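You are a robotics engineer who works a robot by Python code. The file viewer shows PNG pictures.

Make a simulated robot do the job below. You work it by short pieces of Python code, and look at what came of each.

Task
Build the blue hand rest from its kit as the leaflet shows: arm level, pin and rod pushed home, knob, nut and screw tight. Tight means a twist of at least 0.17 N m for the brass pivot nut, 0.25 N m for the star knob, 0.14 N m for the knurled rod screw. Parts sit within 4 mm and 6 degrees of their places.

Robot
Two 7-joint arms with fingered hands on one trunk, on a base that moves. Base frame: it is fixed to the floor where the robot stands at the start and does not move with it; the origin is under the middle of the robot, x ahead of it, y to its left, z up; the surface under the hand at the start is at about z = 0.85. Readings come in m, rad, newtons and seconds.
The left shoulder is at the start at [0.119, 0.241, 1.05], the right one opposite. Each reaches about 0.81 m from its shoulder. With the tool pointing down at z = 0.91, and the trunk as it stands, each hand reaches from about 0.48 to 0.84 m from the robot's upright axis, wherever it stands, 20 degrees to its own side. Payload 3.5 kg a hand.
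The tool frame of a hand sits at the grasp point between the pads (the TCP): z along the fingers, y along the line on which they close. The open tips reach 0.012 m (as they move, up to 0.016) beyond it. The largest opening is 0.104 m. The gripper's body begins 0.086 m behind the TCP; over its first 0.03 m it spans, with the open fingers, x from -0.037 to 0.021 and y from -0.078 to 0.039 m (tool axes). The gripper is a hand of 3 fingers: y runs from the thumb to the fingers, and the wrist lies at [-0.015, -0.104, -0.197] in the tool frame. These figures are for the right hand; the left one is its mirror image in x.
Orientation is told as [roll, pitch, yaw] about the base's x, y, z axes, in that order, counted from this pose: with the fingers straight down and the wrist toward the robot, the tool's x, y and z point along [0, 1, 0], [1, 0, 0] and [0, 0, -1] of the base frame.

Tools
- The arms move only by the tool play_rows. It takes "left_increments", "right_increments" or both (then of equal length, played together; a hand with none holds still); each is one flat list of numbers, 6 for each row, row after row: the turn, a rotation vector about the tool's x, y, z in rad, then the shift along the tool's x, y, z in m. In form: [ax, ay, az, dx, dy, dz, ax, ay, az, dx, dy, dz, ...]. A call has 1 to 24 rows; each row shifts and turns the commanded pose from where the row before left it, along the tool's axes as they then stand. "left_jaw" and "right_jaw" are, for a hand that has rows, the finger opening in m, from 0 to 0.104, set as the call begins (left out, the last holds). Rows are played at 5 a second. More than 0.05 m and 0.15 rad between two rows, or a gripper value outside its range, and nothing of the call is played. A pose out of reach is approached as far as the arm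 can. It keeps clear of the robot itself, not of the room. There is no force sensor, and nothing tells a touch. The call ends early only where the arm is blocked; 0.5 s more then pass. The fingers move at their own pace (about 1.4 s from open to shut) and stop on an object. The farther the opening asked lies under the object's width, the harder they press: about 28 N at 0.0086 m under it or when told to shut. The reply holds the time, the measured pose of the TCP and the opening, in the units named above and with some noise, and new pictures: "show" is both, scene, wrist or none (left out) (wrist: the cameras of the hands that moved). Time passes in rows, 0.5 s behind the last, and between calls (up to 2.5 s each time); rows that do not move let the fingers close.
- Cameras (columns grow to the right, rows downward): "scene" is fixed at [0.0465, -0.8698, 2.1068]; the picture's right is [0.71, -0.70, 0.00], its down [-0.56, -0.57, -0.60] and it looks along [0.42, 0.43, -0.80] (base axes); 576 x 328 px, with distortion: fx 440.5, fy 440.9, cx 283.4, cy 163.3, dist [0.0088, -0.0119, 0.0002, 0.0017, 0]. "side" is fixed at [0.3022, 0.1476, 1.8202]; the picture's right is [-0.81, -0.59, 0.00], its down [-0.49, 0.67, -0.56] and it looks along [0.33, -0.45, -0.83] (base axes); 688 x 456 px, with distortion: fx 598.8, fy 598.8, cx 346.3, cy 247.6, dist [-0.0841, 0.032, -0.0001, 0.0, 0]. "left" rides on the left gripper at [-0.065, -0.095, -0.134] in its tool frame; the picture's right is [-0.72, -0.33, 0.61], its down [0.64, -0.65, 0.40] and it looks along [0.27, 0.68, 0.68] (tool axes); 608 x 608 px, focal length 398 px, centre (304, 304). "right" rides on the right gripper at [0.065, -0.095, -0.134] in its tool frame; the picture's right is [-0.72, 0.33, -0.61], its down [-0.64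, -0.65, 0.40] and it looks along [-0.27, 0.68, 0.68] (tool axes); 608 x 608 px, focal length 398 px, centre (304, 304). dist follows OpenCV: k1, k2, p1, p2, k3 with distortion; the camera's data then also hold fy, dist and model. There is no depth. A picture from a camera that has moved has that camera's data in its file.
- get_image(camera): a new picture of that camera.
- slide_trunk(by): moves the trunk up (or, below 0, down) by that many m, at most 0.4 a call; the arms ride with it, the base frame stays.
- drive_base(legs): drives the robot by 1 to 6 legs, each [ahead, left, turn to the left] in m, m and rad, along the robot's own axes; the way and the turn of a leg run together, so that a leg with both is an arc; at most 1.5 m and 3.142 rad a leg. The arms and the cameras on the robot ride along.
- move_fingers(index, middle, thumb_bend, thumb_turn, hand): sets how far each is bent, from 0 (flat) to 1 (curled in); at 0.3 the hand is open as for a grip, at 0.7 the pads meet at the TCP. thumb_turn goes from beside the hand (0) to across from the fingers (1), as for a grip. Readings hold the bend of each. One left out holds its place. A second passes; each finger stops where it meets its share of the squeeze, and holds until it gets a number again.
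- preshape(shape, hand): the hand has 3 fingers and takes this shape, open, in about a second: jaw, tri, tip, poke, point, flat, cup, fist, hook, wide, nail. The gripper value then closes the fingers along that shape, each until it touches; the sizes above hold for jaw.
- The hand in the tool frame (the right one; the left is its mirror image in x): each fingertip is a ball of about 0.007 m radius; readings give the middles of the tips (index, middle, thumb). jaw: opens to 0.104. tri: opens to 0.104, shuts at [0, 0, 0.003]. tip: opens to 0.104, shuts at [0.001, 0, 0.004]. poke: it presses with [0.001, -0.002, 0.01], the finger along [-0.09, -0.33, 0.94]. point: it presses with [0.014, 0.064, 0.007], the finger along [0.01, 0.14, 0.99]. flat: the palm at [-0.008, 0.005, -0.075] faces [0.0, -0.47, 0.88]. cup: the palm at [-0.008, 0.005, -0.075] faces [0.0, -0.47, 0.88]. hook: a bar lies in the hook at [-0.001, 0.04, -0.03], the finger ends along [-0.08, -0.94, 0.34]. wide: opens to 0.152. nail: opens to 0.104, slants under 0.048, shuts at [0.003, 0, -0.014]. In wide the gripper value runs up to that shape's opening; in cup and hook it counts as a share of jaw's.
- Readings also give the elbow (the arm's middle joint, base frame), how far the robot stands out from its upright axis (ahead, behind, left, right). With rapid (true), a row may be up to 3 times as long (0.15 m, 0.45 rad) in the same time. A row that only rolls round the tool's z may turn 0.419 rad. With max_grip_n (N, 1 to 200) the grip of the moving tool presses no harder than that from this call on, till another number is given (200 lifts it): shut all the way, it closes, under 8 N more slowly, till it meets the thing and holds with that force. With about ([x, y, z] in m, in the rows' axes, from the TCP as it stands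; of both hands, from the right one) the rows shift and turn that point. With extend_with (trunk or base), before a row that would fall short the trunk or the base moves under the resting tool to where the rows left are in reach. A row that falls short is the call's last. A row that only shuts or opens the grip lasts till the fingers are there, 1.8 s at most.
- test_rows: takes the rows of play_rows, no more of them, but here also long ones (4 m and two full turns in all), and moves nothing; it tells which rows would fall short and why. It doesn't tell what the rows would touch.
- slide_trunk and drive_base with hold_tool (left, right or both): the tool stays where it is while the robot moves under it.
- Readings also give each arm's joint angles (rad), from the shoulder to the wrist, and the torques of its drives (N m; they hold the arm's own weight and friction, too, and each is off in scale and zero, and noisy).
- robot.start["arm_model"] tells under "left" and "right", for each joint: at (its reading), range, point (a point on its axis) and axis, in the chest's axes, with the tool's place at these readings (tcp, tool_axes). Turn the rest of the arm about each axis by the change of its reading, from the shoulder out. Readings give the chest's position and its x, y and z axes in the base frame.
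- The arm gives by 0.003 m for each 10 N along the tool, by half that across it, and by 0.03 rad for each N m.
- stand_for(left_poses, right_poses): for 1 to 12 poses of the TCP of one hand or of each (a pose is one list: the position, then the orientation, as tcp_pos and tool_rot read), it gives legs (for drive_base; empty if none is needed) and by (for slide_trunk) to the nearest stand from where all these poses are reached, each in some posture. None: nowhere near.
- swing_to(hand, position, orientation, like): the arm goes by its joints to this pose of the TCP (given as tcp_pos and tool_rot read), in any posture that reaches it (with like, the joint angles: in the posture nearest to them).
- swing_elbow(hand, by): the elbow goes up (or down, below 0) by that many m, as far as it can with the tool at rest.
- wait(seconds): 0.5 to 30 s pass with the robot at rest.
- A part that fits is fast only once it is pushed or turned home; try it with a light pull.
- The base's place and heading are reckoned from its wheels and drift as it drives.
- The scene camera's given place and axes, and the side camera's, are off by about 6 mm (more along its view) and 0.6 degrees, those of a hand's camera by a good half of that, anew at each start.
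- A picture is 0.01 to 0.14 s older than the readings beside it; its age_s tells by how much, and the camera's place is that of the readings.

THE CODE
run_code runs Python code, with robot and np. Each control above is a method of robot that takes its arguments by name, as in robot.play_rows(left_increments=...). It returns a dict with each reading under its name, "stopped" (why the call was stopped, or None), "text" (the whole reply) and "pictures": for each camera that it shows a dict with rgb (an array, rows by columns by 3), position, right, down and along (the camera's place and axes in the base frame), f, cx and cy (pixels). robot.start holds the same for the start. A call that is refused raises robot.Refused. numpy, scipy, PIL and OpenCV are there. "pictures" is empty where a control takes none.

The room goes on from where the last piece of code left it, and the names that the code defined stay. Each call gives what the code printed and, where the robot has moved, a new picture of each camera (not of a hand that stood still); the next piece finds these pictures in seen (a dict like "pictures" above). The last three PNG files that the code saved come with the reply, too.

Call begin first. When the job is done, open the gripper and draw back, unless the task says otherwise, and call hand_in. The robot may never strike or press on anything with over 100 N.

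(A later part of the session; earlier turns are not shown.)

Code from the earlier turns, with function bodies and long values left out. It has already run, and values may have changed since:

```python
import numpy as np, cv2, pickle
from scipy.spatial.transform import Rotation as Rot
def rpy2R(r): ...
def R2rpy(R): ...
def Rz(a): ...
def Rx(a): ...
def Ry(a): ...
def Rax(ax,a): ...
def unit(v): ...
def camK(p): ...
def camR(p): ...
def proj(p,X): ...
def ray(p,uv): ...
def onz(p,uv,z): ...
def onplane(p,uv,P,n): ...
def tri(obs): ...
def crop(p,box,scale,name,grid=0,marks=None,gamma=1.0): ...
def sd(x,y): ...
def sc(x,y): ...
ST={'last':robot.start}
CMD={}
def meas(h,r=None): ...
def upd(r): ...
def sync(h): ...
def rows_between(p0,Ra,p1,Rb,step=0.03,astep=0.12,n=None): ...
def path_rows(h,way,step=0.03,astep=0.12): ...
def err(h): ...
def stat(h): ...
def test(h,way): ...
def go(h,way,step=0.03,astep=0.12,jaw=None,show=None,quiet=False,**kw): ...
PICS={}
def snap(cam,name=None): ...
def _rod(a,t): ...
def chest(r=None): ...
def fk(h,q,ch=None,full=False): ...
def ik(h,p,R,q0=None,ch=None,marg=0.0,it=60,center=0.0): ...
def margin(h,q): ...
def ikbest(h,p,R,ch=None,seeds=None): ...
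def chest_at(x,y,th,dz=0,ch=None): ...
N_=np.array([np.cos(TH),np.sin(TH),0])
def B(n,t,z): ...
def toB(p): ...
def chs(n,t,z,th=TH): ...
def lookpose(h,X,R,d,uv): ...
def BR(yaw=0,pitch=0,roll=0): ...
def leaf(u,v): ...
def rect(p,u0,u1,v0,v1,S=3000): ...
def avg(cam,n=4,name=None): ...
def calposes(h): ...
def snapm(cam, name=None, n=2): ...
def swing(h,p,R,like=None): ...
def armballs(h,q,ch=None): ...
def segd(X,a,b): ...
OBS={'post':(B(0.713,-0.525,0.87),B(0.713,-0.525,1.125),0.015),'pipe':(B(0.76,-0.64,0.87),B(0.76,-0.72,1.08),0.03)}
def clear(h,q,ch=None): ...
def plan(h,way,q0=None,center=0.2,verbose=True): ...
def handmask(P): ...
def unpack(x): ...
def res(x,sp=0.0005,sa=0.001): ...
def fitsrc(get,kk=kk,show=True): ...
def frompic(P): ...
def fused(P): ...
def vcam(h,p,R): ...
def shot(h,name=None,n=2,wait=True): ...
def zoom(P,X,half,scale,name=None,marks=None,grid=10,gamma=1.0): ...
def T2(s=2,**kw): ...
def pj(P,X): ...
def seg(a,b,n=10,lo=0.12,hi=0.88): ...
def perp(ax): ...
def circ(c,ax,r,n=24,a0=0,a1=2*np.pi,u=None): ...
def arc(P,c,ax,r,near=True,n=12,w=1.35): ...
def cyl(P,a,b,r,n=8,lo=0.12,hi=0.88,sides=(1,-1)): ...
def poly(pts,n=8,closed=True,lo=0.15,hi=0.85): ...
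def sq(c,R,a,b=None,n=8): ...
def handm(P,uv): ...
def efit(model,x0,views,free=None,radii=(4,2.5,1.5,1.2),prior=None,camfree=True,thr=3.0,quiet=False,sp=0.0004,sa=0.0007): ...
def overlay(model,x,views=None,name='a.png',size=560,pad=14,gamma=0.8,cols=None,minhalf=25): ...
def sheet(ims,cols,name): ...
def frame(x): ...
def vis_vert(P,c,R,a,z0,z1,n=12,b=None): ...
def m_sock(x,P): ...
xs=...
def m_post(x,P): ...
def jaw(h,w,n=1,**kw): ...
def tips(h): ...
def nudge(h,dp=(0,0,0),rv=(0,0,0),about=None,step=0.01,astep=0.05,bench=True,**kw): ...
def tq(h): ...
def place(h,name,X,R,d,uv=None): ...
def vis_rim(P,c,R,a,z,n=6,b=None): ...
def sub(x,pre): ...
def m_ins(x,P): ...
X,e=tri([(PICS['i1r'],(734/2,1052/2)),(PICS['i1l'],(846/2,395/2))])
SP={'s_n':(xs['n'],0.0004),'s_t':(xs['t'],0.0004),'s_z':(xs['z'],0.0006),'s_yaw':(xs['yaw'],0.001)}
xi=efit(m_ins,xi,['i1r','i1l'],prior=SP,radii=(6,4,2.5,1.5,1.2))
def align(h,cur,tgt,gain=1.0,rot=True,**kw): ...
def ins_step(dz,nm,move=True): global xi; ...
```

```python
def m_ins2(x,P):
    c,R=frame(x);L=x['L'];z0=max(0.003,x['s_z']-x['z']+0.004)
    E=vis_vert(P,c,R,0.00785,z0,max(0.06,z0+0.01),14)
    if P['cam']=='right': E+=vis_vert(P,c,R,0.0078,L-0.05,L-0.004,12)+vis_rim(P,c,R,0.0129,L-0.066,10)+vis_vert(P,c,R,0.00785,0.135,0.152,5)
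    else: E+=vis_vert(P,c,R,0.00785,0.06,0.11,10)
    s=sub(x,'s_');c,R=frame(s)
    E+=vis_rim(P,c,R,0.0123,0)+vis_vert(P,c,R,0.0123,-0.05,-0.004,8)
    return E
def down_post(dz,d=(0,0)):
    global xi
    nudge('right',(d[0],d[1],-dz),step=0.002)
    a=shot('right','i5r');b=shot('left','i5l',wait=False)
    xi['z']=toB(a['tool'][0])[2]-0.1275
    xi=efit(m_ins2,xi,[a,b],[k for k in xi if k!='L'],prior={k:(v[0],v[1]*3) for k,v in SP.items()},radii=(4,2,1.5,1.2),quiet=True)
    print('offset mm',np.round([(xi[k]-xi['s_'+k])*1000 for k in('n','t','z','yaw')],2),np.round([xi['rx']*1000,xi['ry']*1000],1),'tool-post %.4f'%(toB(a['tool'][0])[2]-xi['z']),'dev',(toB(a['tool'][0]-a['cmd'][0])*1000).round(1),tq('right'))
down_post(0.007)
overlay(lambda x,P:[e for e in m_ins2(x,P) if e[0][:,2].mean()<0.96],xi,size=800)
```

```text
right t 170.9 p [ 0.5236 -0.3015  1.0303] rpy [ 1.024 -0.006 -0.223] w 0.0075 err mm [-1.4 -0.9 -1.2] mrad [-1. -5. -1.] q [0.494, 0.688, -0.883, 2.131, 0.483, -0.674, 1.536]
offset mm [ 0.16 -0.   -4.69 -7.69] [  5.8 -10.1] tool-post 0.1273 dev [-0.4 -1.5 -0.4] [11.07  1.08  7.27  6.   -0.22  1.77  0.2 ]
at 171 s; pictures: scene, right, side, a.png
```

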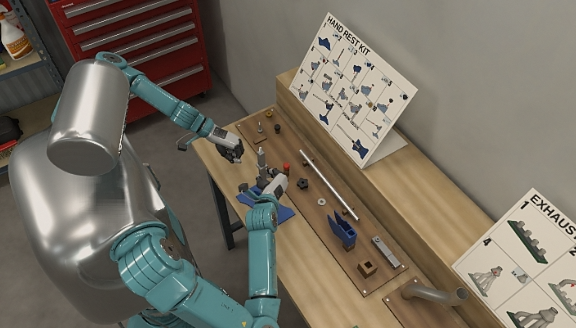

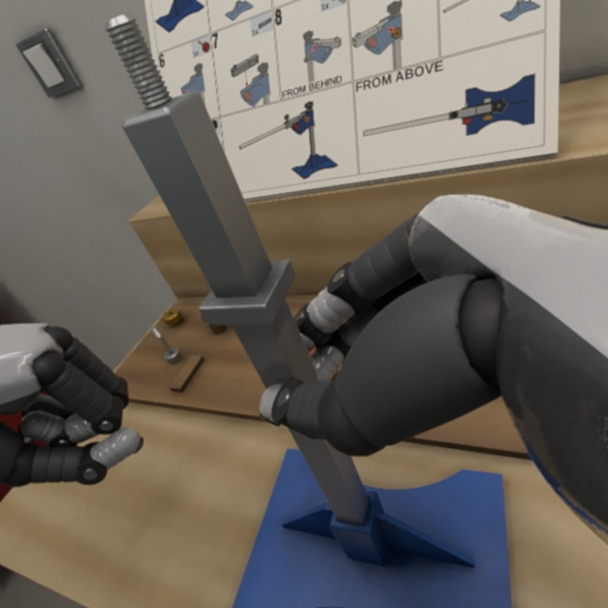

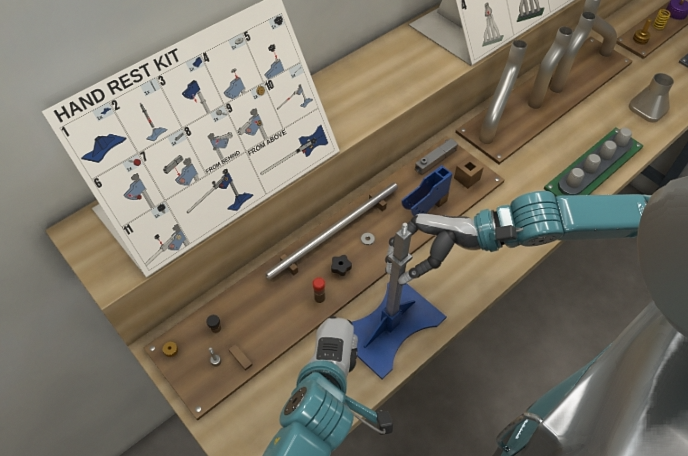

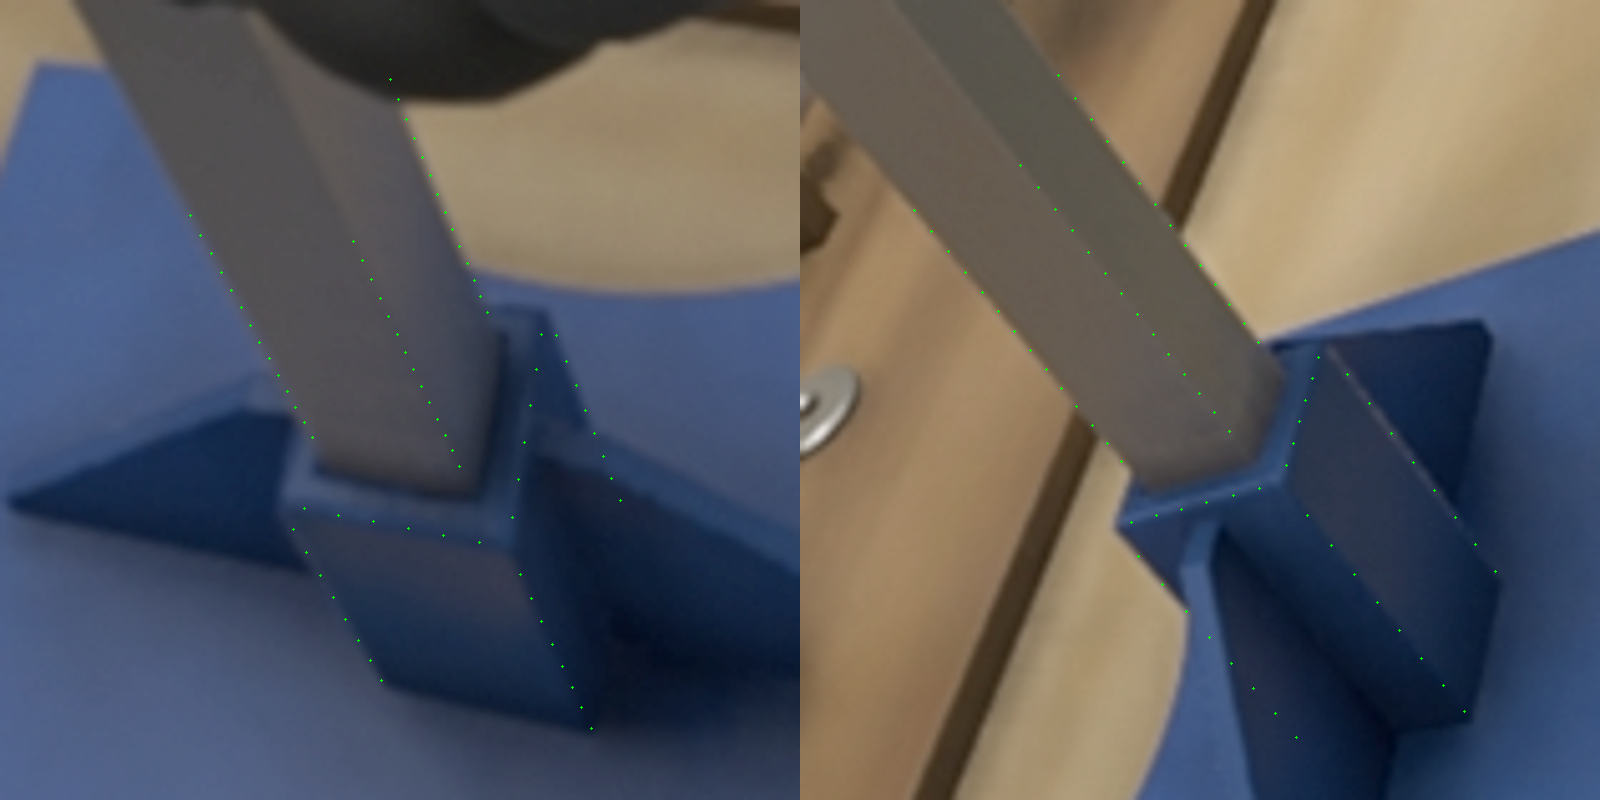

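```python
for k in range(7):
    h_=0.127+xi['z']-xi['s_z']
    down_post(0.008 if k<5 else 0.005,(-0.6*xi['ry']*h_,0.6*xi['rx']*h_))
    dv=(PICS['i5r']['tool'][0]-CMD['right'][0])[2]
    if dv>0.002: break
tips('right')
```

```text
right t 172.7 p [ 0.5242 -0.3013  1.0227] rpy [ 1.024 -0.006 -0.223] w 0.0075 err mm [-1.6 -0.9 -0.8] mrad [-1. -5. -1.] q [0.485, 0.681, -0.888, 2.107, 0.475, -0.653, 1.525]
offset mm [  0.39   0.17 -12.63 -10.17] [-0.4 -2.5] tool-post 0.1271 dev [-0.8 -1.3 -0.5] [10.73  1.04  6.79  6.24 -0.24  1.78  0.17]
right t 174.7 p [ 0.5249 -0.3019  1.0153] rpy [ 1.023 -0.006 -0.222] w 0.0075 err mm [-1.1 -1.5 -0.2] mrad [-2. -5.  0.] q [0.471, 0.681, -0.892, 2.093, 0.468, -0.632, 1.52]
offset mm [  0.36   0.13 -19.66 -12.42] [ 5.  -4.6] tool-post 0.1272 dev [-0.8 -2.   0.6] [10.96  0.49  7.01  6.33 -0.2   1.76  0.26]
right t 176.7 p [ 0.5246 -0.3019  1.0081] rpy [ 1.025 -0.004 -0.223] w 0.0075 err mm [-1.7 -1.7  0.6] mrad [ 0. -3. -1.] q [0.461, 0.675, -0.897, 2.072, 0.461, -0.611, 1.511]
offset mm [  0.44   0.19 -27.39 -14.02] [ 8.  -6.9] tool-post 0.1271 dev [-1.5 -2.3  1. ] [10.98  1.26  6.8   6.6  -0.11  1.78  0.16]
right t 178.5 p [ 0.5248 -0.3012  1.0008] rpy [ 1.025 -0.004 -0.221] w 0.0075 err mm [-2.  -1.4  1.3] mrad [ 0. -3.  1.] q [0.454, 0.668, -0.902, 2.049, 0.457, -0.586, 1.501]
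offset mm [  0.33   0.24 -34.95  -3.45] [0.6 2.2] tool-post 0.1270 dev [-1.4 -2.   1.1] [10.49  1.1   7.09  5.85 -0.24  1.64  0.2 ]
right t 180.3 p [ 0.5252 -0.3002  0.9924] rpy [ 1.025 -0.006 -0.22 ] w 0.008 err mm [-1.5 -0.5  0.9] mrad [-0. -5.  2.] q [0.442, 0.663, -0.906, 2.032, 0.449, -0.567, 1.492]
offset mm [  0.03   0.24 -42.79  -2.29] [-0.5  3.7] tool-post 0.1280 dev [-1.1 -2.   1.7] [10.01  0.84  6.56  5.82 -0.22  1.4   0.15]
right t 181.7 p [ 0.5249 -0.302   0.9864] rpy [ 1.024 -0.005 -0.222] w 0.0077 err mm [-1.6 -2.3 -0.1] mrad [-1. -4.  0.] q [0.431, 0.66, -0.909, 2.014, 0.443, -0.55, 1.487]
offset mm [ -0.68   1.04 -50.04  -4.18] [6.4 6.1] tool-post 0.1284 dev [-0.9 -2.7 -0.6] [10.53  0.6   6.64  6.43 -0.18  1.77  0.15]
right t 183.1 p [ 0.5251 -0.3019  0.9841] rpy [ 1.026 -0.009 -0.221] w 0.0078 err mm [-1.2 -2.5  2.6] mrad [ 0. -8.  1.] q [0.428, 0.66, -0.909, 2.009, 0.442, -0.539, 1.484]
offset mm [  0.15   0.27 -50.43  -3.56] [3.  1.9] tool-post 0.1274 dev [-0.9 -3.   3.1] [ 7.29  2.61  3.83  3.36 -0.2   0.09 -0.11]
jaw w 0.0078 [[0.0042, 0.0115, 0.004], [-0.0114, 0.0111, 0.004], [-0.0006, -0.0132, 0.0031]] [0.67, 0.67, 0.65, 1.0]
at 184 s; pictures: scene, right, side
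```

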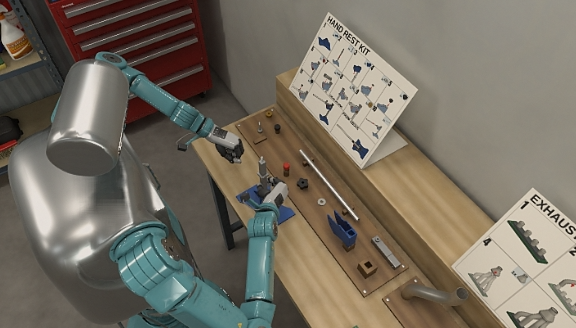

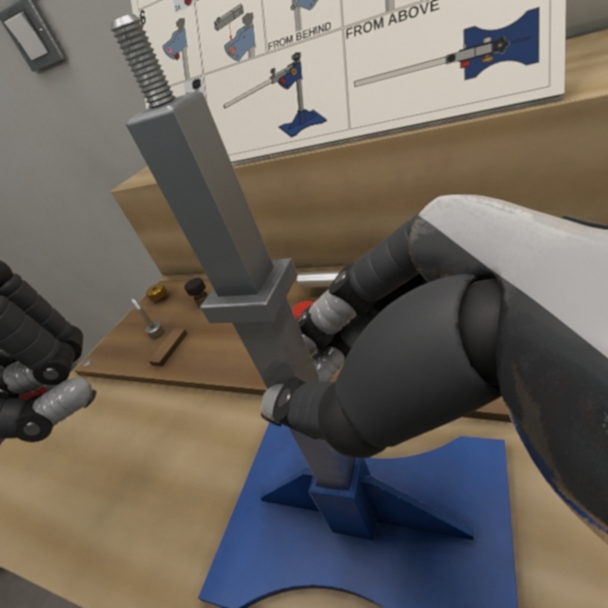

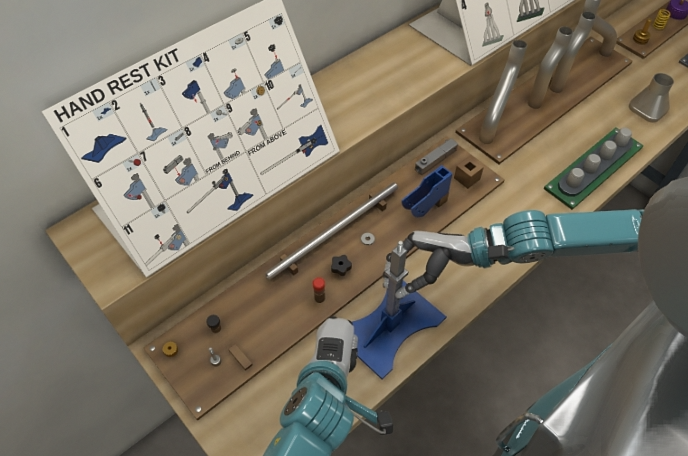

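```python
def wrench(h,t0,t1=None,at=None):
    q=ST['last'][h+'_joint angles'];p,R,pts,axs=fk(h,q,full=True);a=p if at is None else at
    J=np.vstack([np.cross(axs,a-pts).T,axs.T]);d=(tq(h) if t1 is None else t1)-t0
    w=1/np.array([0.5,0.5,0.4,0.4,0.12,0.12,0.05])
    A=np.vstack([J.T*w[:,None],np.diag([0.01]*3+[1]*3)]);F=np.linalg.lstsq(A,np.r_[d*w,np.zeros(6)],rcond=None)[0]
    return np.r_[toB(F[:3]),toB(F[3:])]
t0=np.array([10.4,0.8,6.7,6.1,-0.2,1.7,0.17]);print(wrench('right',t0))
for k in range(2):
    down_post(0.003,(0,0.0005));print(wrench('right',t0));tips('right')
```

```text
[-1.0787 -0.1596 -7.6912 -0.048   0.0379 -0.008 ]
right t 184.2 p [ 0.5255 -0.3016  0.9837] rpy [ 1.029 -0.012 -0.219] w 0.0078 err mm [-0.9 -2.7  5.2] mrad [  2. -12.   3.] q [0.428, 0.658, -0.909, 2.004, 0.442, -0.529, 1.482]
offset mm [  0.07   0.35 -50.62  -3.06] [1.5 2.8] tool-post 0.1273 dev [-0.7 -3.5  5.7] [ 5.54  3.38  2.69  1.73 -0.25 -0.75 -0.25]
[ -0.8627   0.0547 -12.0318  -0.0329   0.0341  -0.0186]
jaw w 0.0078 [[0.0043, 0.011, 0.0038], [-0.0114, 0.0111, 0.004], [-0.0006, -0.0132, 0.0031]] [0.67, 0.67, 0.65, 1.0]
right t 185.6 p [ 0.5252 -0.2997  0.9831] rpy [ 1.034 -0.008 -0.217] w 0.0079 err mm [-1.3 -1.3  7.6] mrad [ 8. -9.  5.] q [0.431, 0.66, -0.913, 1.998, 0.452, -0.522, 1.478]
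offset mm [  0.05   0.06 -50.93  -2.09] [-1.3  4.9] tool-post 0.1266 dev [-0.8 -2.3  8.1] [ 4.24  3.61  1.64 -0.01 -0.31 -1.46 -0.29]
[  1.1649   2.0711 -16.8511   0.0613   0.0591  -0.0448]
jaw w 0.0079 [[0.0043, 0.011, 0.0038], [-0.0108, 0.0112, 0.0045], [-0.0006, -0.0132, 0.0031]] [0.67, 0.67, 0.65, 1.0]
at 186 s; pictures: scene, side
```

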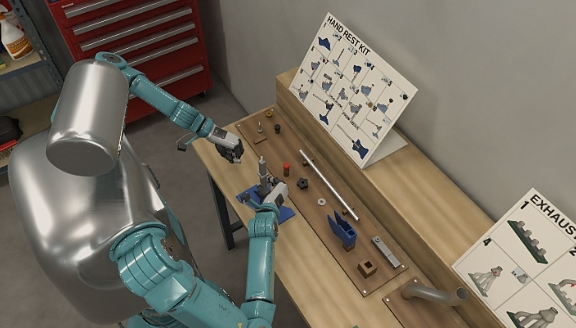

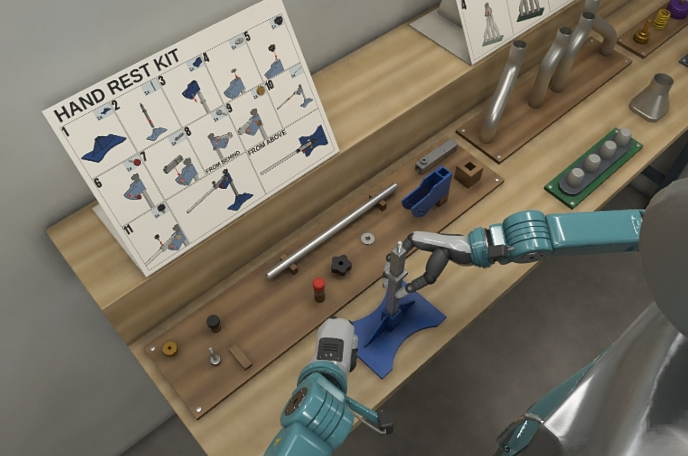

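```python
for dz in(-0.007,-0.003,-0.002):
    down_post(dz,(0,0));print(wrench('right',t0),'socket z',xi['s_z'])
crop(PICS['i5l'],(330,150,608,430),3.5,'a.png');
```

```text
right t 187.1 p [ 0.5254 -0.3011  0.9838] rpy [ 1.025 -0.002 -0.219] w 0.008 err mm [-1.1 -2.7  1.3] mrad [ 1. -1.  3.] q [0.433, 0.658, -0.911, 2.009, 0.452, -0.548, 1.482]
offset mm [ -0.93   0.97 -50.54  -4.51] [-0.3  6.1] tool-post 0.1278 dev [-0.6 -2.8  2. ] [ 7.65  1.48  3.75  3.79 -0.04  0.38 -0.1 ]
[ 0.3847  2.3117 -7.4749 -0.0505  0.1516  0.2676] socket z 0.9072155384088453
right t 188.5 p [ 0.525  -0.3019  0.9855] rpy [ 1.02   0.002 -0.221] w 0.0078 err mm [-1.5 -3.5  0. ] mrad [-3.  4.  1.] q [0.445, 0.661, -0.923, 2.007, 0.445, -0.55, 1.497]
offset mm [ -1.78   1.76 -49.04  18.82] [-1.6  9.8] tool-post 0.1281 dev [-0.2 -3.6  0.3] [10.35 -0.61  6.75  6.58 -0.09  1.96  0.25]
[ 0.7878  3.0908  0.0829 -0.0249  0.0102 -0.1149] socket z 0.9067681883552503
right t 189.7 p [ 0.5252 -0.3004  0.9876] rpy [ 1.021  0.003 -0.222] w 0.0078 err mm [-1.3 -2.   0.1] mrad [-2.  5.  0.] q [0.445, 0.661, -0.922, 2.012, 0.447, -0.553, 1.499]
offset mm [ -0.74   0.94 -49.07  -5.3 ] [0.4 6.9] tool-post 0.1286 dev [-0.6 -2.6  0.4] [11.44 -0.26  7.23  7.21 -0.12  2.24  0.32]
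[ 0.2249  1.5625  2.5096 -0.0667  0.0485 -0.1178] socket z 0.9083612379100873
at 190 s; pictures: scene, right, side, a.png
```

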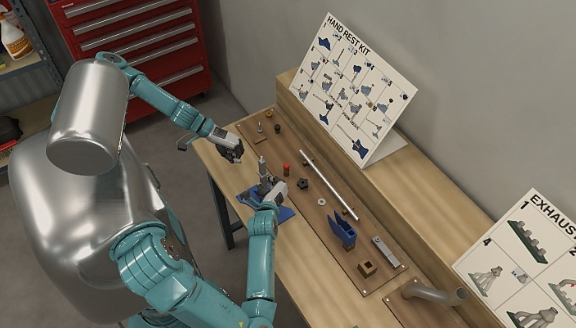

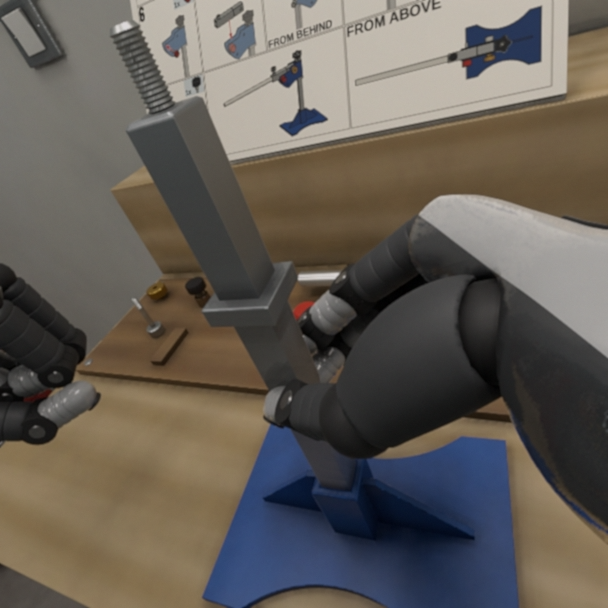

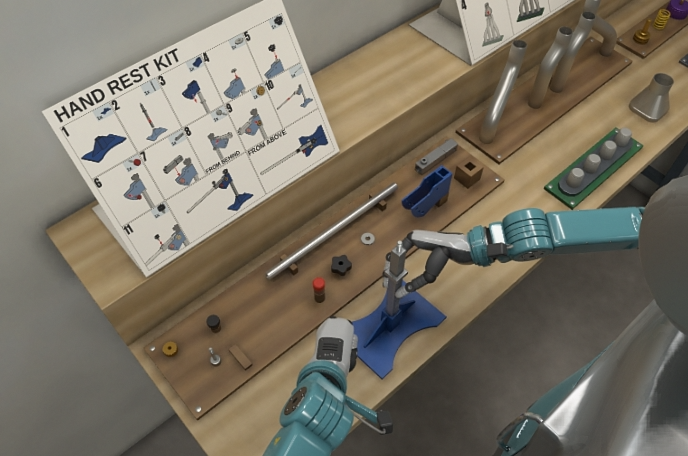

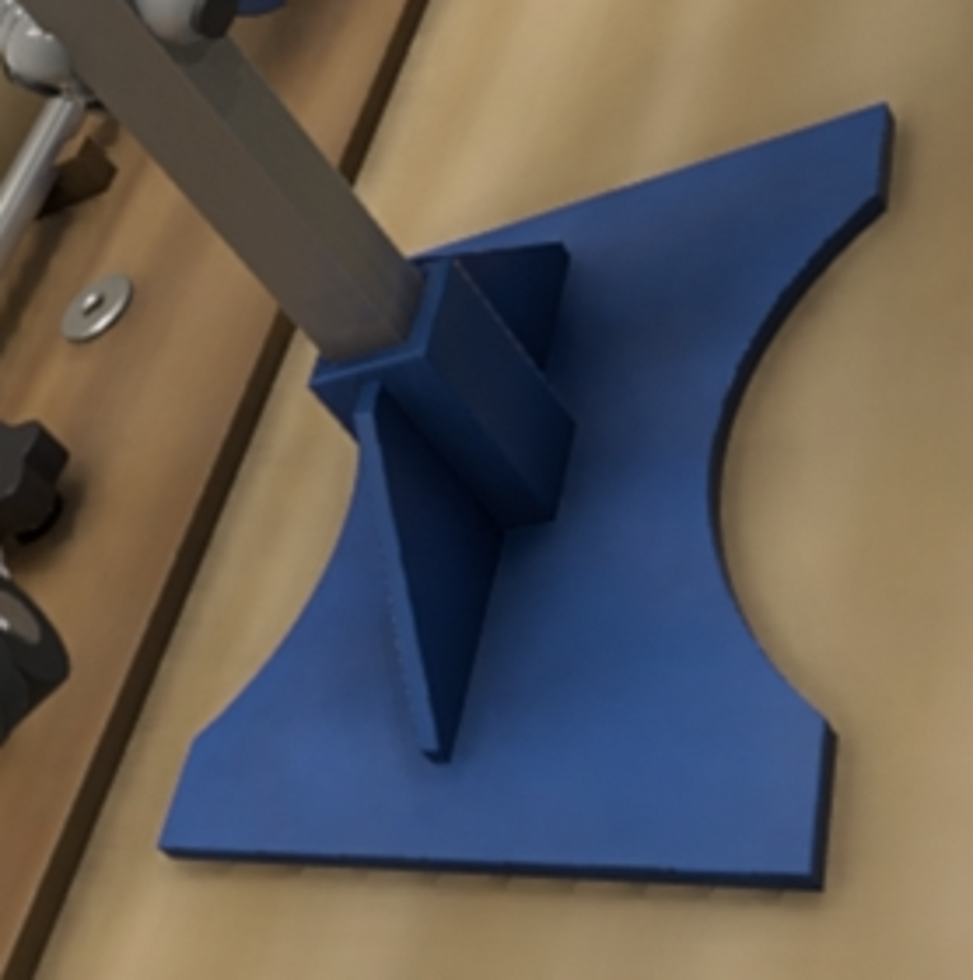

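```python
A=np.asarray(PICS['i4l']['rgb'],float).mean(2);Bq=np.asarray(PICS['i5l']['rgb'],float).mean(2)
def flow(A,Bq,pts_,w=9,s=8):
    out=[]
    for x,y in pts_:
        x=int(x);y=int(y)
        T=np.float32(A[y-w:y+w+1,x-w:x+w+1]);r_=cv2.matchTemplate(np.float32(Bq[y-w-s:y+w+s+1,x-w-s:x+w+s+1]),T,cv2.TM_CCOEFF_NORMED);_,mx,_,(i,j)=cv2.minMaxLoc(r_)
        i=min(max(i,1),2*s-1);j=min(max(j,1),2*s-1)
        dx=0.5*(r_[j,i-1]-r_[j,i+1])/(r_[j,i-1]-2*r_[j,i]+r_[j,i+1]);dy=0.5*(r_[j-1,i]-r_[j+1,i])/(r_[j-1,i]-2*r_[j,i]+r_[j+1,i])
        out.append((i-s+dx,j-s+dy,mx))
    return np.array(out)
print(flow(A,Bq,[(584,181),(565,402),(377,393),(455,365),(490,221),(357,238),(335,287)]).round(2))
print(pj(PICS['i5l'],[B(0.576,-0.182,0.856),B(0.576,-0.182,0.857)]))
```

```text
[[-0.01  0.12  1.  ]
 [ 0.11  0.15  1.  ]
 [-0.03  0.15  1.  ]
 [-0.02  0.09  1.  ]
 [ 0.15  0.06  0.99]
 [ 0.08  0.09  0.99]
 [ 0.1   0.08  1.  ]]
[[476.5785 289.1609]
 [475.9046 288.3302]]
at 190 s; pictures: none, as the robot has not moved
```

```python
SP={'s_n':(0.5757,0.0002),'s_t':(-0.1822,0.0002),'s_z':(0.9084,0.0002),'s_yaw':(0.041,0.0003)}
xi.update({k:v[0] for k,v in SP.items()});xi.update(n=0.5757,t=-0.1822,yaw=0.04)
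for dz in(0.006,0.005,0.004,0.003):
    down_post(dz,(-0.0001,0.0001));F=wrench('right',t0);print(F,'socket z',xi['s_z']);tips('right')
    if F[2]<-30: break
```

```text
right t 191.2 p [ 0.5251 -0.3002  0.984 ] rpy [ 1.028 -0.001 -0.22 ] w 0.0078 err mm [-1.3 -1.9  2.5] mrad [ 4. -1.  2.] q [0.442, 0.66, -0.923, 2.0, 0.445, -0.536, 1.494]
offset mm [  0.19  -0.02 -50.89   3.43] [-4.   3.3] tool-post 0.1273 dev [-0.8 -3.2  3.2] [ 7.67  2.63  3.81  3.18 -0.24  0.11 -0.1 ]
[ 0.0204  0.2684 -7.9738 -0.0276  0.0663  0.0719] socket z 0.908294862839744
jaw w 0.0078 [[0.0049, 0.0106, 0.005], [-0.011, 0.012, 0.0041], [-0.0013, -0.0139, 0.0031]] [0.67, 0.67, 0.65, 1.0]
right t 192.5 p [ 0.526  -0.301   0.9844] rpy [ 1.032 -0.007 -0.217] w 0.008 err mm [-0.4 -2.8  7.9] mrad [ 6. -8.  5.] q [0.438, 0.66, -0.923, 1.995, 0.445, -0.524, 1.491]
offset mm [  0.01   0.01 -50.57  -2.14] [-4.6  2.4] tool-post 0.1270 dev [-0.2 -2.8  8.1] [ 4.93  3.02  1.96  1.4  -0.14 -0.89 -0.25]
[ -0.4491   1.6263 -13.838    0.0455   0.058    0.0352] socket z 0.9081602898638579
jaw w 0.008 [[0.0049, 0.0106, 0.005], [-0.011, 0.012, 0.0041], [-0.0013, -0.0139, 0.0031]] [0.67, 0.67, 0.65, 1.0]
right t 193.7 p [ 0.5263 -0.3007  0.9841] rpy [ 1.037 -0.01  -0.217] w 0.0083 err mm [ 0.  -2.7 11.6] mrad [ 11. -12.   5.] q [0.436, 0.658, -0.923, 1.988, 0.445, -0.511, 1.487]
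offset mm [ -0.79   0.92 -50.44  -4.24] [0.2 8.9] tool-post 0.1265 dev [ 0.4 -3.  12.3] [ 3.03  3.94  0.18 -1.59 -0.31 -2.23 -0.55]
[  3.1395   3.7631 -21.3629  -0.0302   0.2009   0.4039] socket z 0.9086474172698286
jaw w 0.0083 [[0.0057, 0.0094, 0.0042], [-0.0114, 0.0108, 0.003], [0.0001, -0.0144, 0.003]] [0.67, 0.67, 0.65, 1.0]
right t 194.8 p [ 0.5265 -0.3015  0.983 ] rpy [ 1.042 -0.014 -0.215] w 0.0084 err mm [ 0.3 -3.6 13.5] mrad [ 15. -17.   7.] q [0.433, 0.66, -0.923, 1.984, 0.443, -0.499, 1.485]
offset mm [  0.19  -0.12 -50.67  -0.13] [-5.3  3.5] tool-post 0.1252 dev [-0.2 -3.4 13.7] [ 0.72  5.14 -1.59 -2.66 -0.24 -3.02 -0.65]
[ -0.1521   2.187  -25.0654   0.1146   0.0766   0.2027] socket z 0.9086405484720061
jaw w 0.0084 [[0.0059, 0.011, 0.0038], [-0.0114, 0.0108, 0.003], [0.0008, -0.013, 0.0026]] [0.67, 0.67, 0.65, 1.0]
at 195 s; pictures: scene, right, side
```

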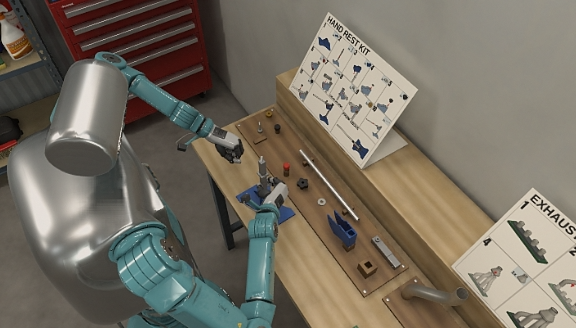

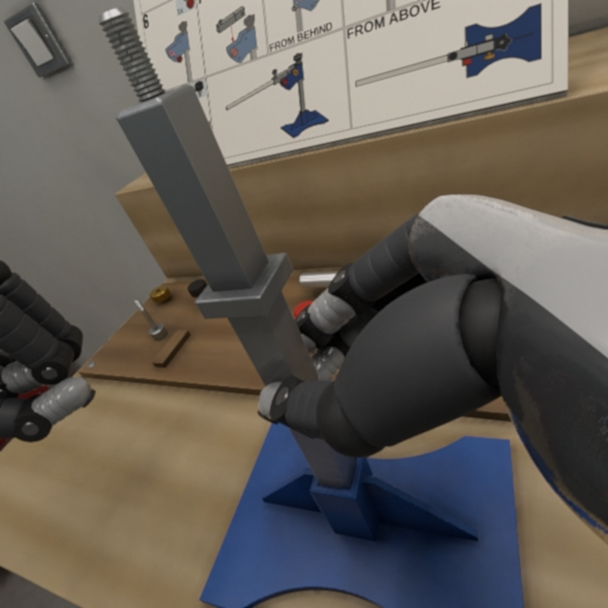

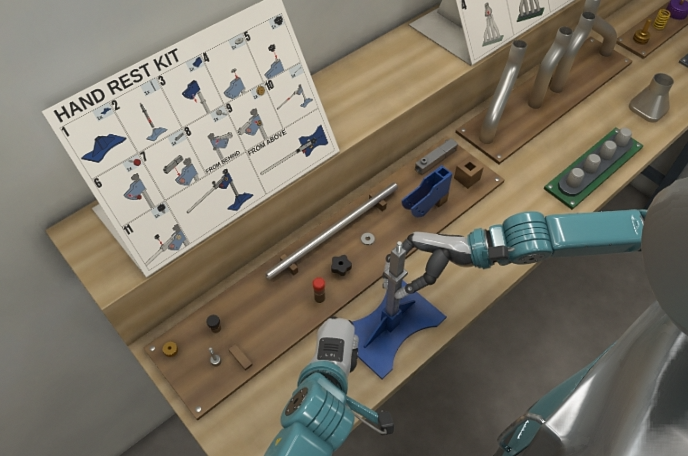

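```python
nudge('right',(0,0,0.0125),step=0.004)
jaw('right',0.055,5);tips('right')
nudge('right',(0,-0.05,0.03),step=0.015)
a=shot('right','i6r');b=shot('left','i6l',wait=False)
xi=efit(m_ins2,xi,[a,b],[k for k in xi if k!='L'],prior={k:(v[0],v[1]*3) for k,v in SP.items()},radii=(4,2,1.5,1.2))
OBS['post']=(B(0.576,-0.182,0.86),B(0.576,-0.182,1.117),0.015)
views=[('k1',B(0.712,-0.42,0.93),BR(0,-0.3),0.25,(190,220)),('k2',B(0.73,-0.44,0.93),BR(0,0.55),0.27,(190,220)),('k3',B(0.73,-0.45,0.93),BR(0.8,0.1),0.27,(190,220))]
way=[(lookpose('right',X,R,d,uv),R) for _,X,R,d,uv in views]
plan('right',[(B(0.58,-0.36,1.06),BR(0,0,0.5))]+way);
```

```text
right t 196.4 p [ 0.5254 -0.3002  0.9843] rpy [ 1.027 -0.002 -0.218] w 0.0079 err mm [-0.8 -2.3  2.3] mrad [ 3. -2.  4.] q [0.436, 0.658, -0.918, 2.002, 0.447, -0.539, 1.489]
jaw w 0.0529 [[0.0059, 0.0338, 0.0034], [-0.0111, 0.0333, 0.0049], [-0.0001, -0.0345, 0.0028]] [0.49, 0.49, 0.5, 1.0]
right t 199.9 p [ 0.5143 -0.3493  1.0126] rpy [ 1.023  0.    -0.22 ] w 0.0529 err mm [-1.3 -2.5  0.6] mrad [-1.  1.  2.] q [0.468, 0.848, -0.888, 2.098, 0.599, -0.499, 1.478]
fit n=0.5757(0.3) t=-0.1818(0.4) z=0.8577(0.4) yaw=0.0299(4.9) rx=0.0076(2.1) ry=0.0000(1.6) s_n=0.5761(0.3) s_t=-0.1828(0.3) s_z=0.9080(0.4) s_yaw=0.0410(0.9) | used [123, 95] of [149, 108] rms 0.26
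 plan [ 0.58 -0.36  1.06] clear 0.109 palm-post margin 0.24 err 0.0000 [ 0.76  1.16 -0.85  2.27  0.91 -0.97  1.23]
 plan [ 0.624 -0.5    0.956] clear 0.115 palm-bench margin 0.26 err 0.0000 [ 0.44  1.2  -0.86  2.08  0.14 -0.82  1.24]
 plan [ 0.687 -0.521  1.033] clear 0.140 palm-bench margin 0.51 err 0.0000 [ 1.44  0.75 -1.36  1.1   1.38 -1.49  0.33]
 plan [ 0.73  -0.567  1.004] clear 0.093 palm-pipe margin 0.62 err 0.0000 [ 1.21  0.81 -1.    0.92  1.59 -1.21 -0.85]
at 200 s; pictures: scene, right, side
```

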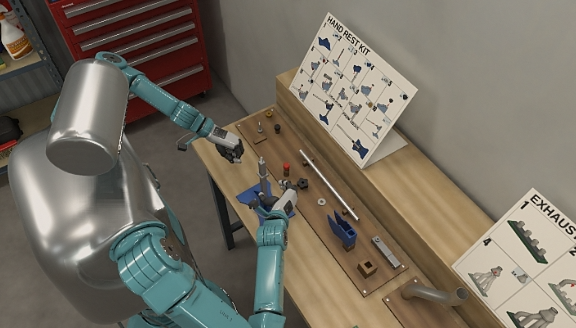

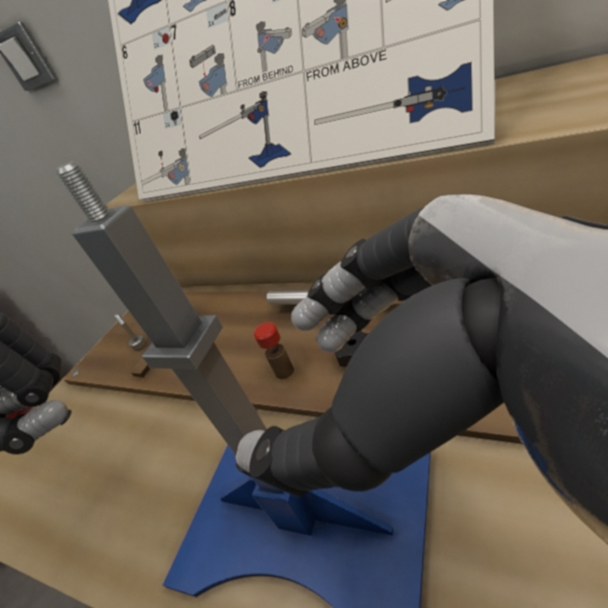

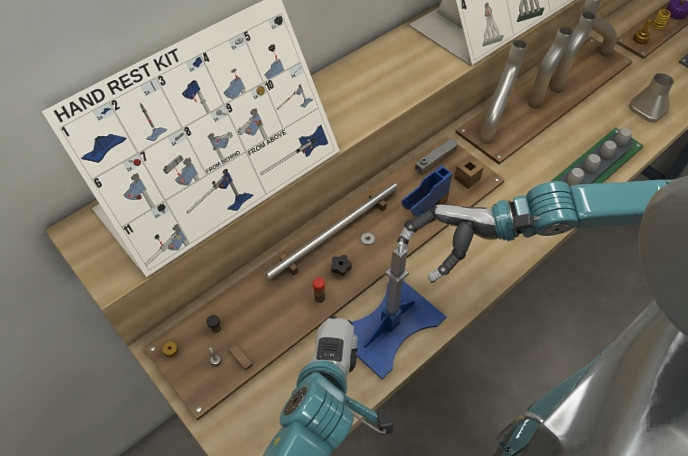

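```python
go('right',[(B(0.58,-0.36,1.06),BR(0,0,0.5))],step=0.03,jaw=0.015)
for (nm,*_),w in zip(views,way):
    go('right',[(CMD['right'][0]+[0,0,0.04],None),w],step=0.035);shot('right',nm)
for nm,f in zip(['k1','k2','k3'],'abc'): crop(PICS[nm],(0,0,400,400),3,f+'.png',gamma=0.75)
```

```text
right t 201.9 p [ 0.4872 -0.4765  1.0608] rpy [ 0.498  0.001 -0.21 ] w 0.0135 err mm [-3.6 -2.   0.8] mrad [-2.  1.  3.] q [0.812, 1.19, -0.913, 2.274, 0.92, -0.935, 1.248]
right t 204.0 p [ 0.5036 -0.6237  0.9593] rpy [ 0.002 -0.306 -0.207] w 0.0133 err mm [-0.2 -3.3  3.5] mrad [ 1. -6.  7.] q [0.569, 1.244, -1.014, 2.07, 0.12, -0.791, 1.312]
right t 207.0 p [ 0.5612 -0.6572  1.0361] rpy [-0.004  0.55  -0.207] w 0.0133 err mm [-0.1 -2.6  3.1] mrad [-3.  1.  8.] q [1.295, 0.709, -1.049, 1.093, 1.176, -1.614, 0.281]
right t 209.9 p [ 0.5936 -0.711   1.0036] rpy [-0.002  0.091  0.591] w 0.0133 err mm [-0.1 -3.  -0.5] mrad [ 3. -9.  4.] q [1.154, 0.789, -0.867, 0.911, 1.51, -1.251, -0.873]
at 210 s; pictures: scene, right, side, a.png, b.png, c.png
```

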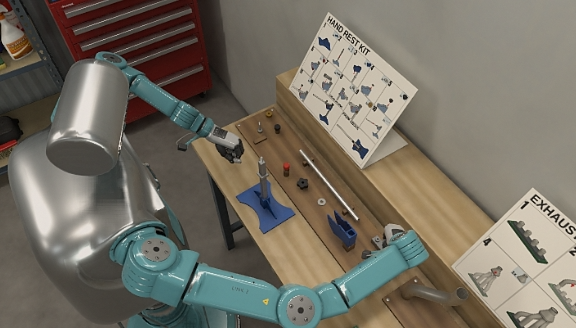

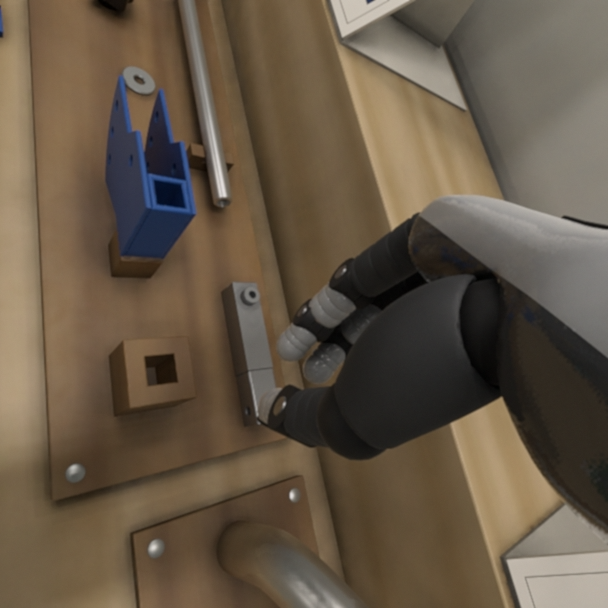

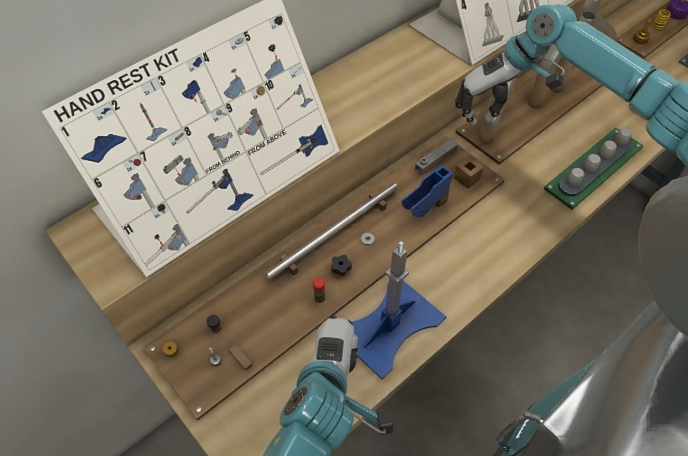

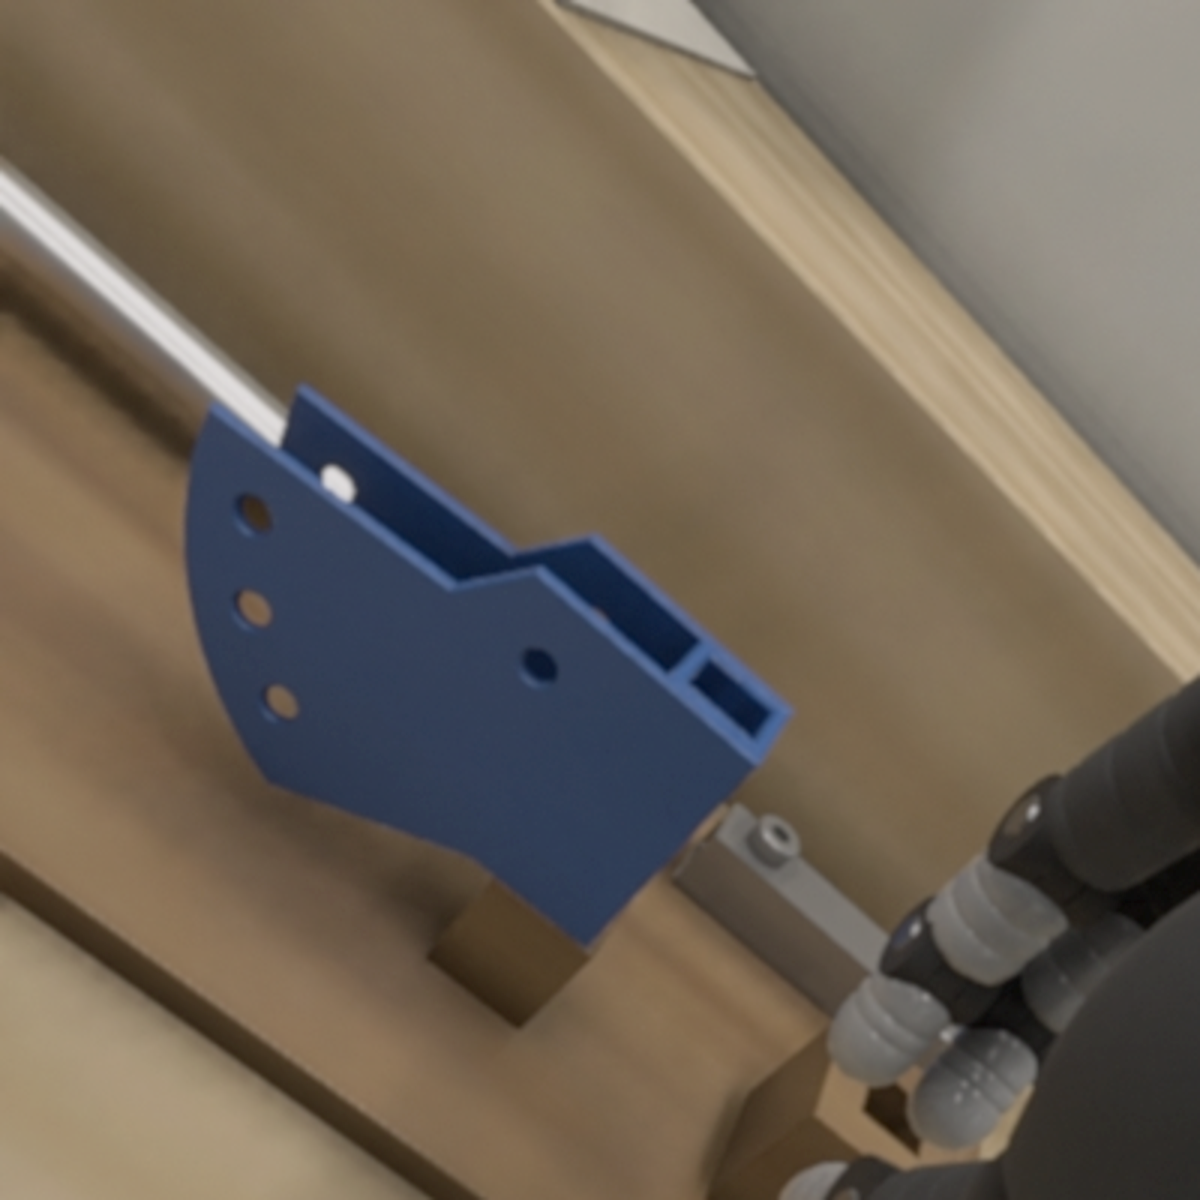

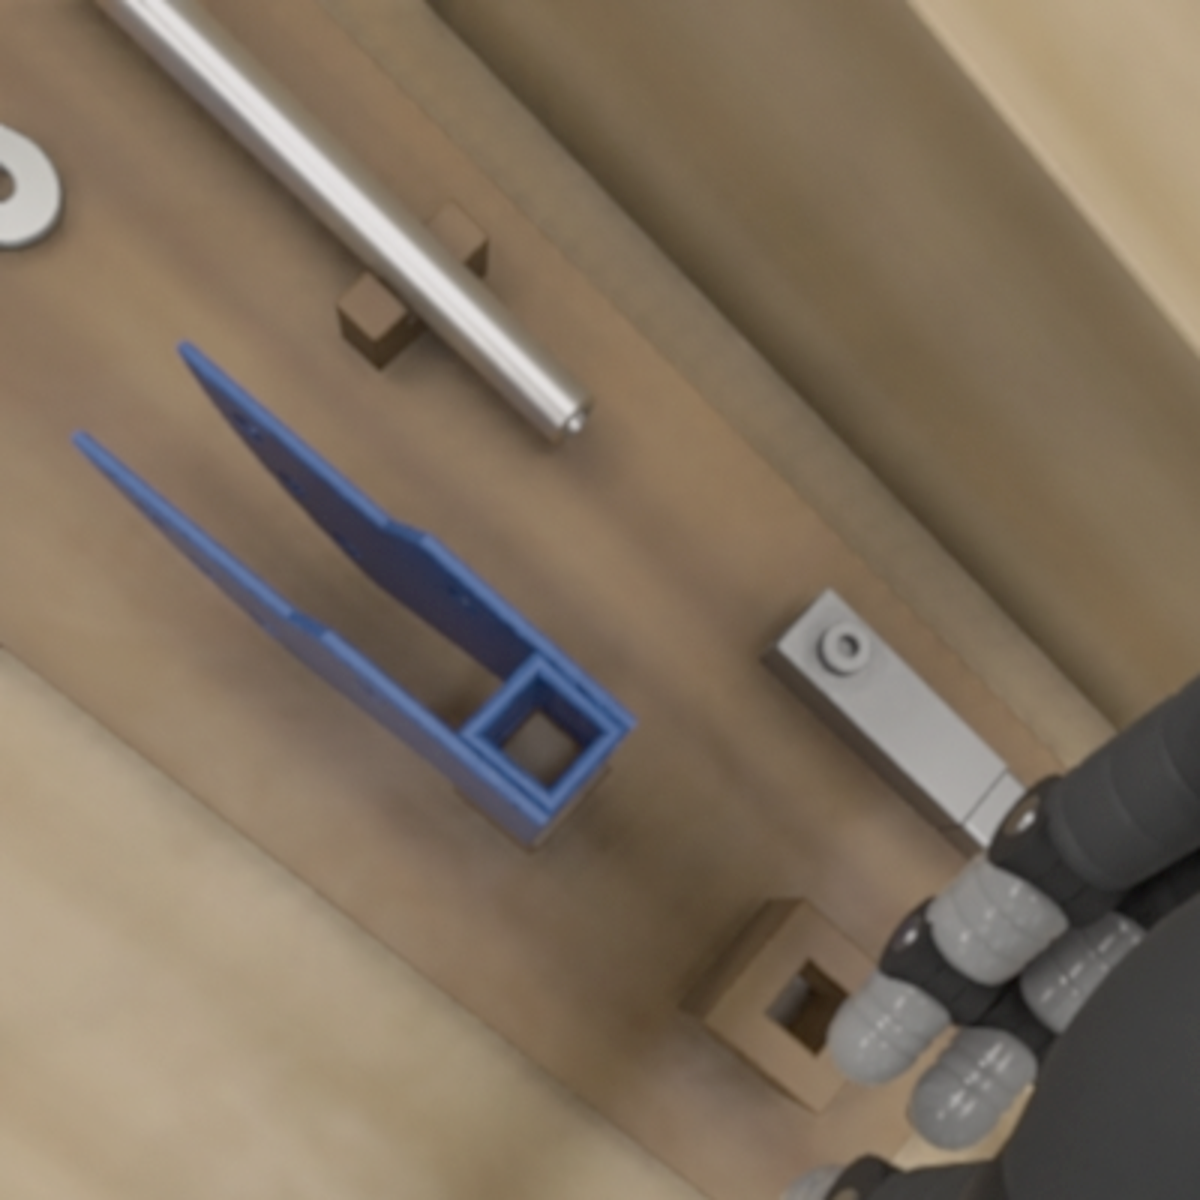

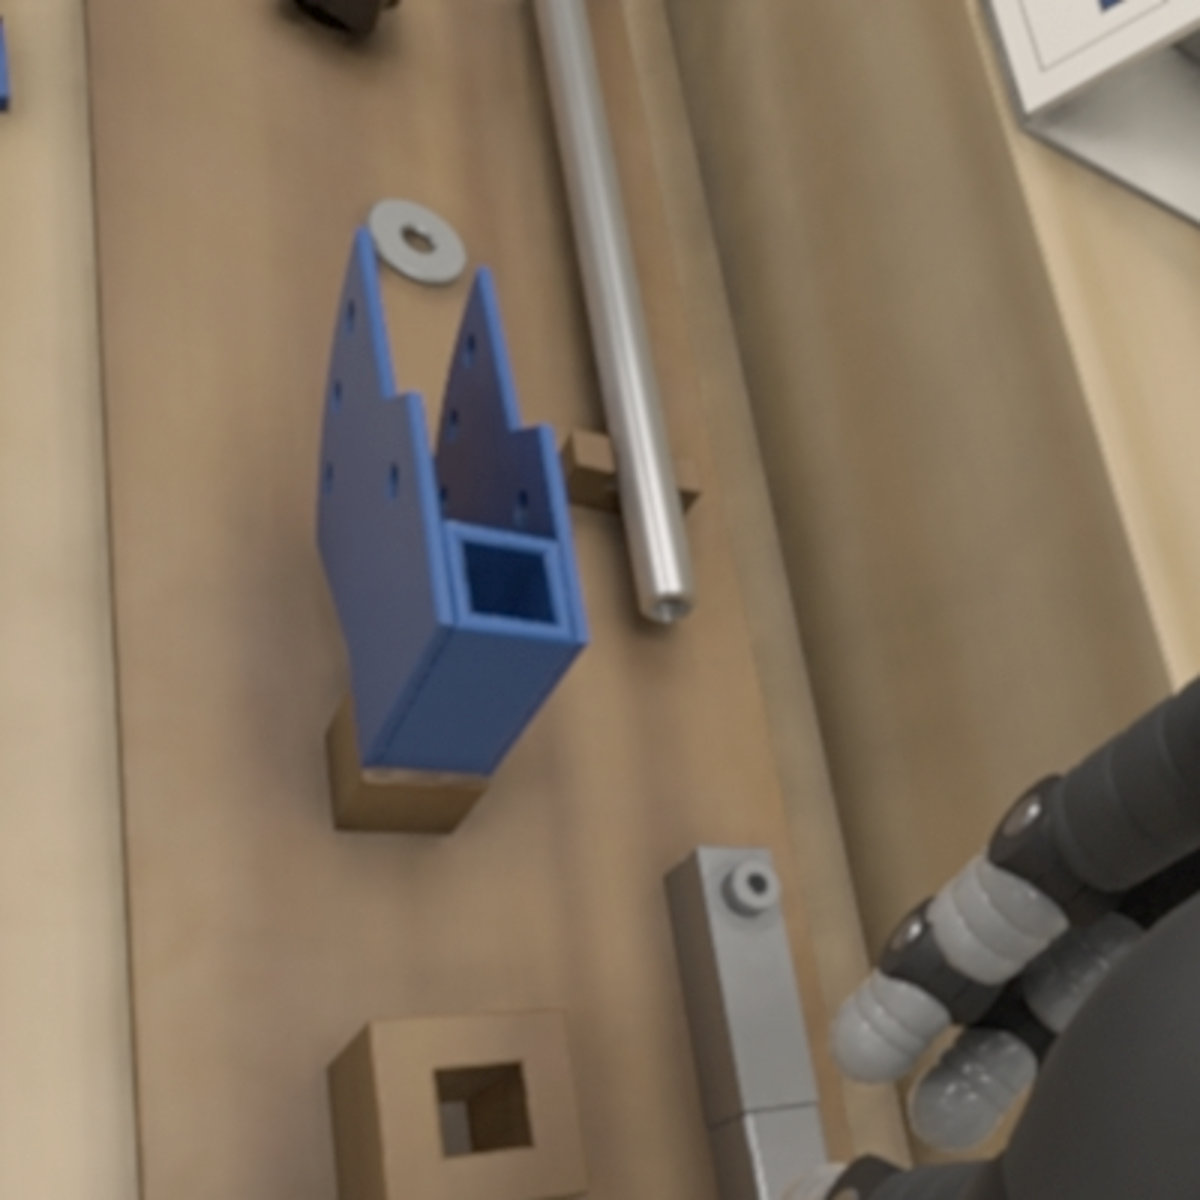

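```python
c0,_=tri([(PICS['k2'],(542/3-.33,735/3-.33)),(PICS['k3'],(510/3-.33,583/3-.33)),(PICS['k1'],(730/3-.33,698/3-.33))]);print(toB(c0))
nn=toB(c0)[0]-0.0137
for nm,uv in dict(P0=(757,765),P1=(537,574),P2=(450,591),P3=(209,410),P4=(271,782),P5=(472,856),P6=(587,944),piv=(539,667),h1=(253,514),h2=(252,609),h3=(280,702)).items():
    print(nm,toB(onplane(PICS['k1'],(uv[0]/3-.33,uv[1]/3-.33),B(nn,0,0),N_)-c0))
```

```text
[ 0.7111 -0.4504  0.9509]
P0 [-0.0137 -0.0111  0.0007]
P1 [-0.0137  0.0399 -0.0002]
P2 [-0.0137  0.0498 -0.0146]
P3 [-0.0137  0.0974 -0.0189]
P4 [-0.0137  0.0557 -0.0758]
P5 [-0.0137  0.0171 -0.0585]
P6 [-0.0137 -0.012  -0.0576]
piv [-0.0137  0.0299 -0.0144]
h1 [-0.0137  0.0834 -0.0293]
h2 [-0.0137  0.0754 -0.0456]
h3 [-0.0137  0.0626 -0.0585]
at 210 s; pictures: none, as the robot has not moved
```

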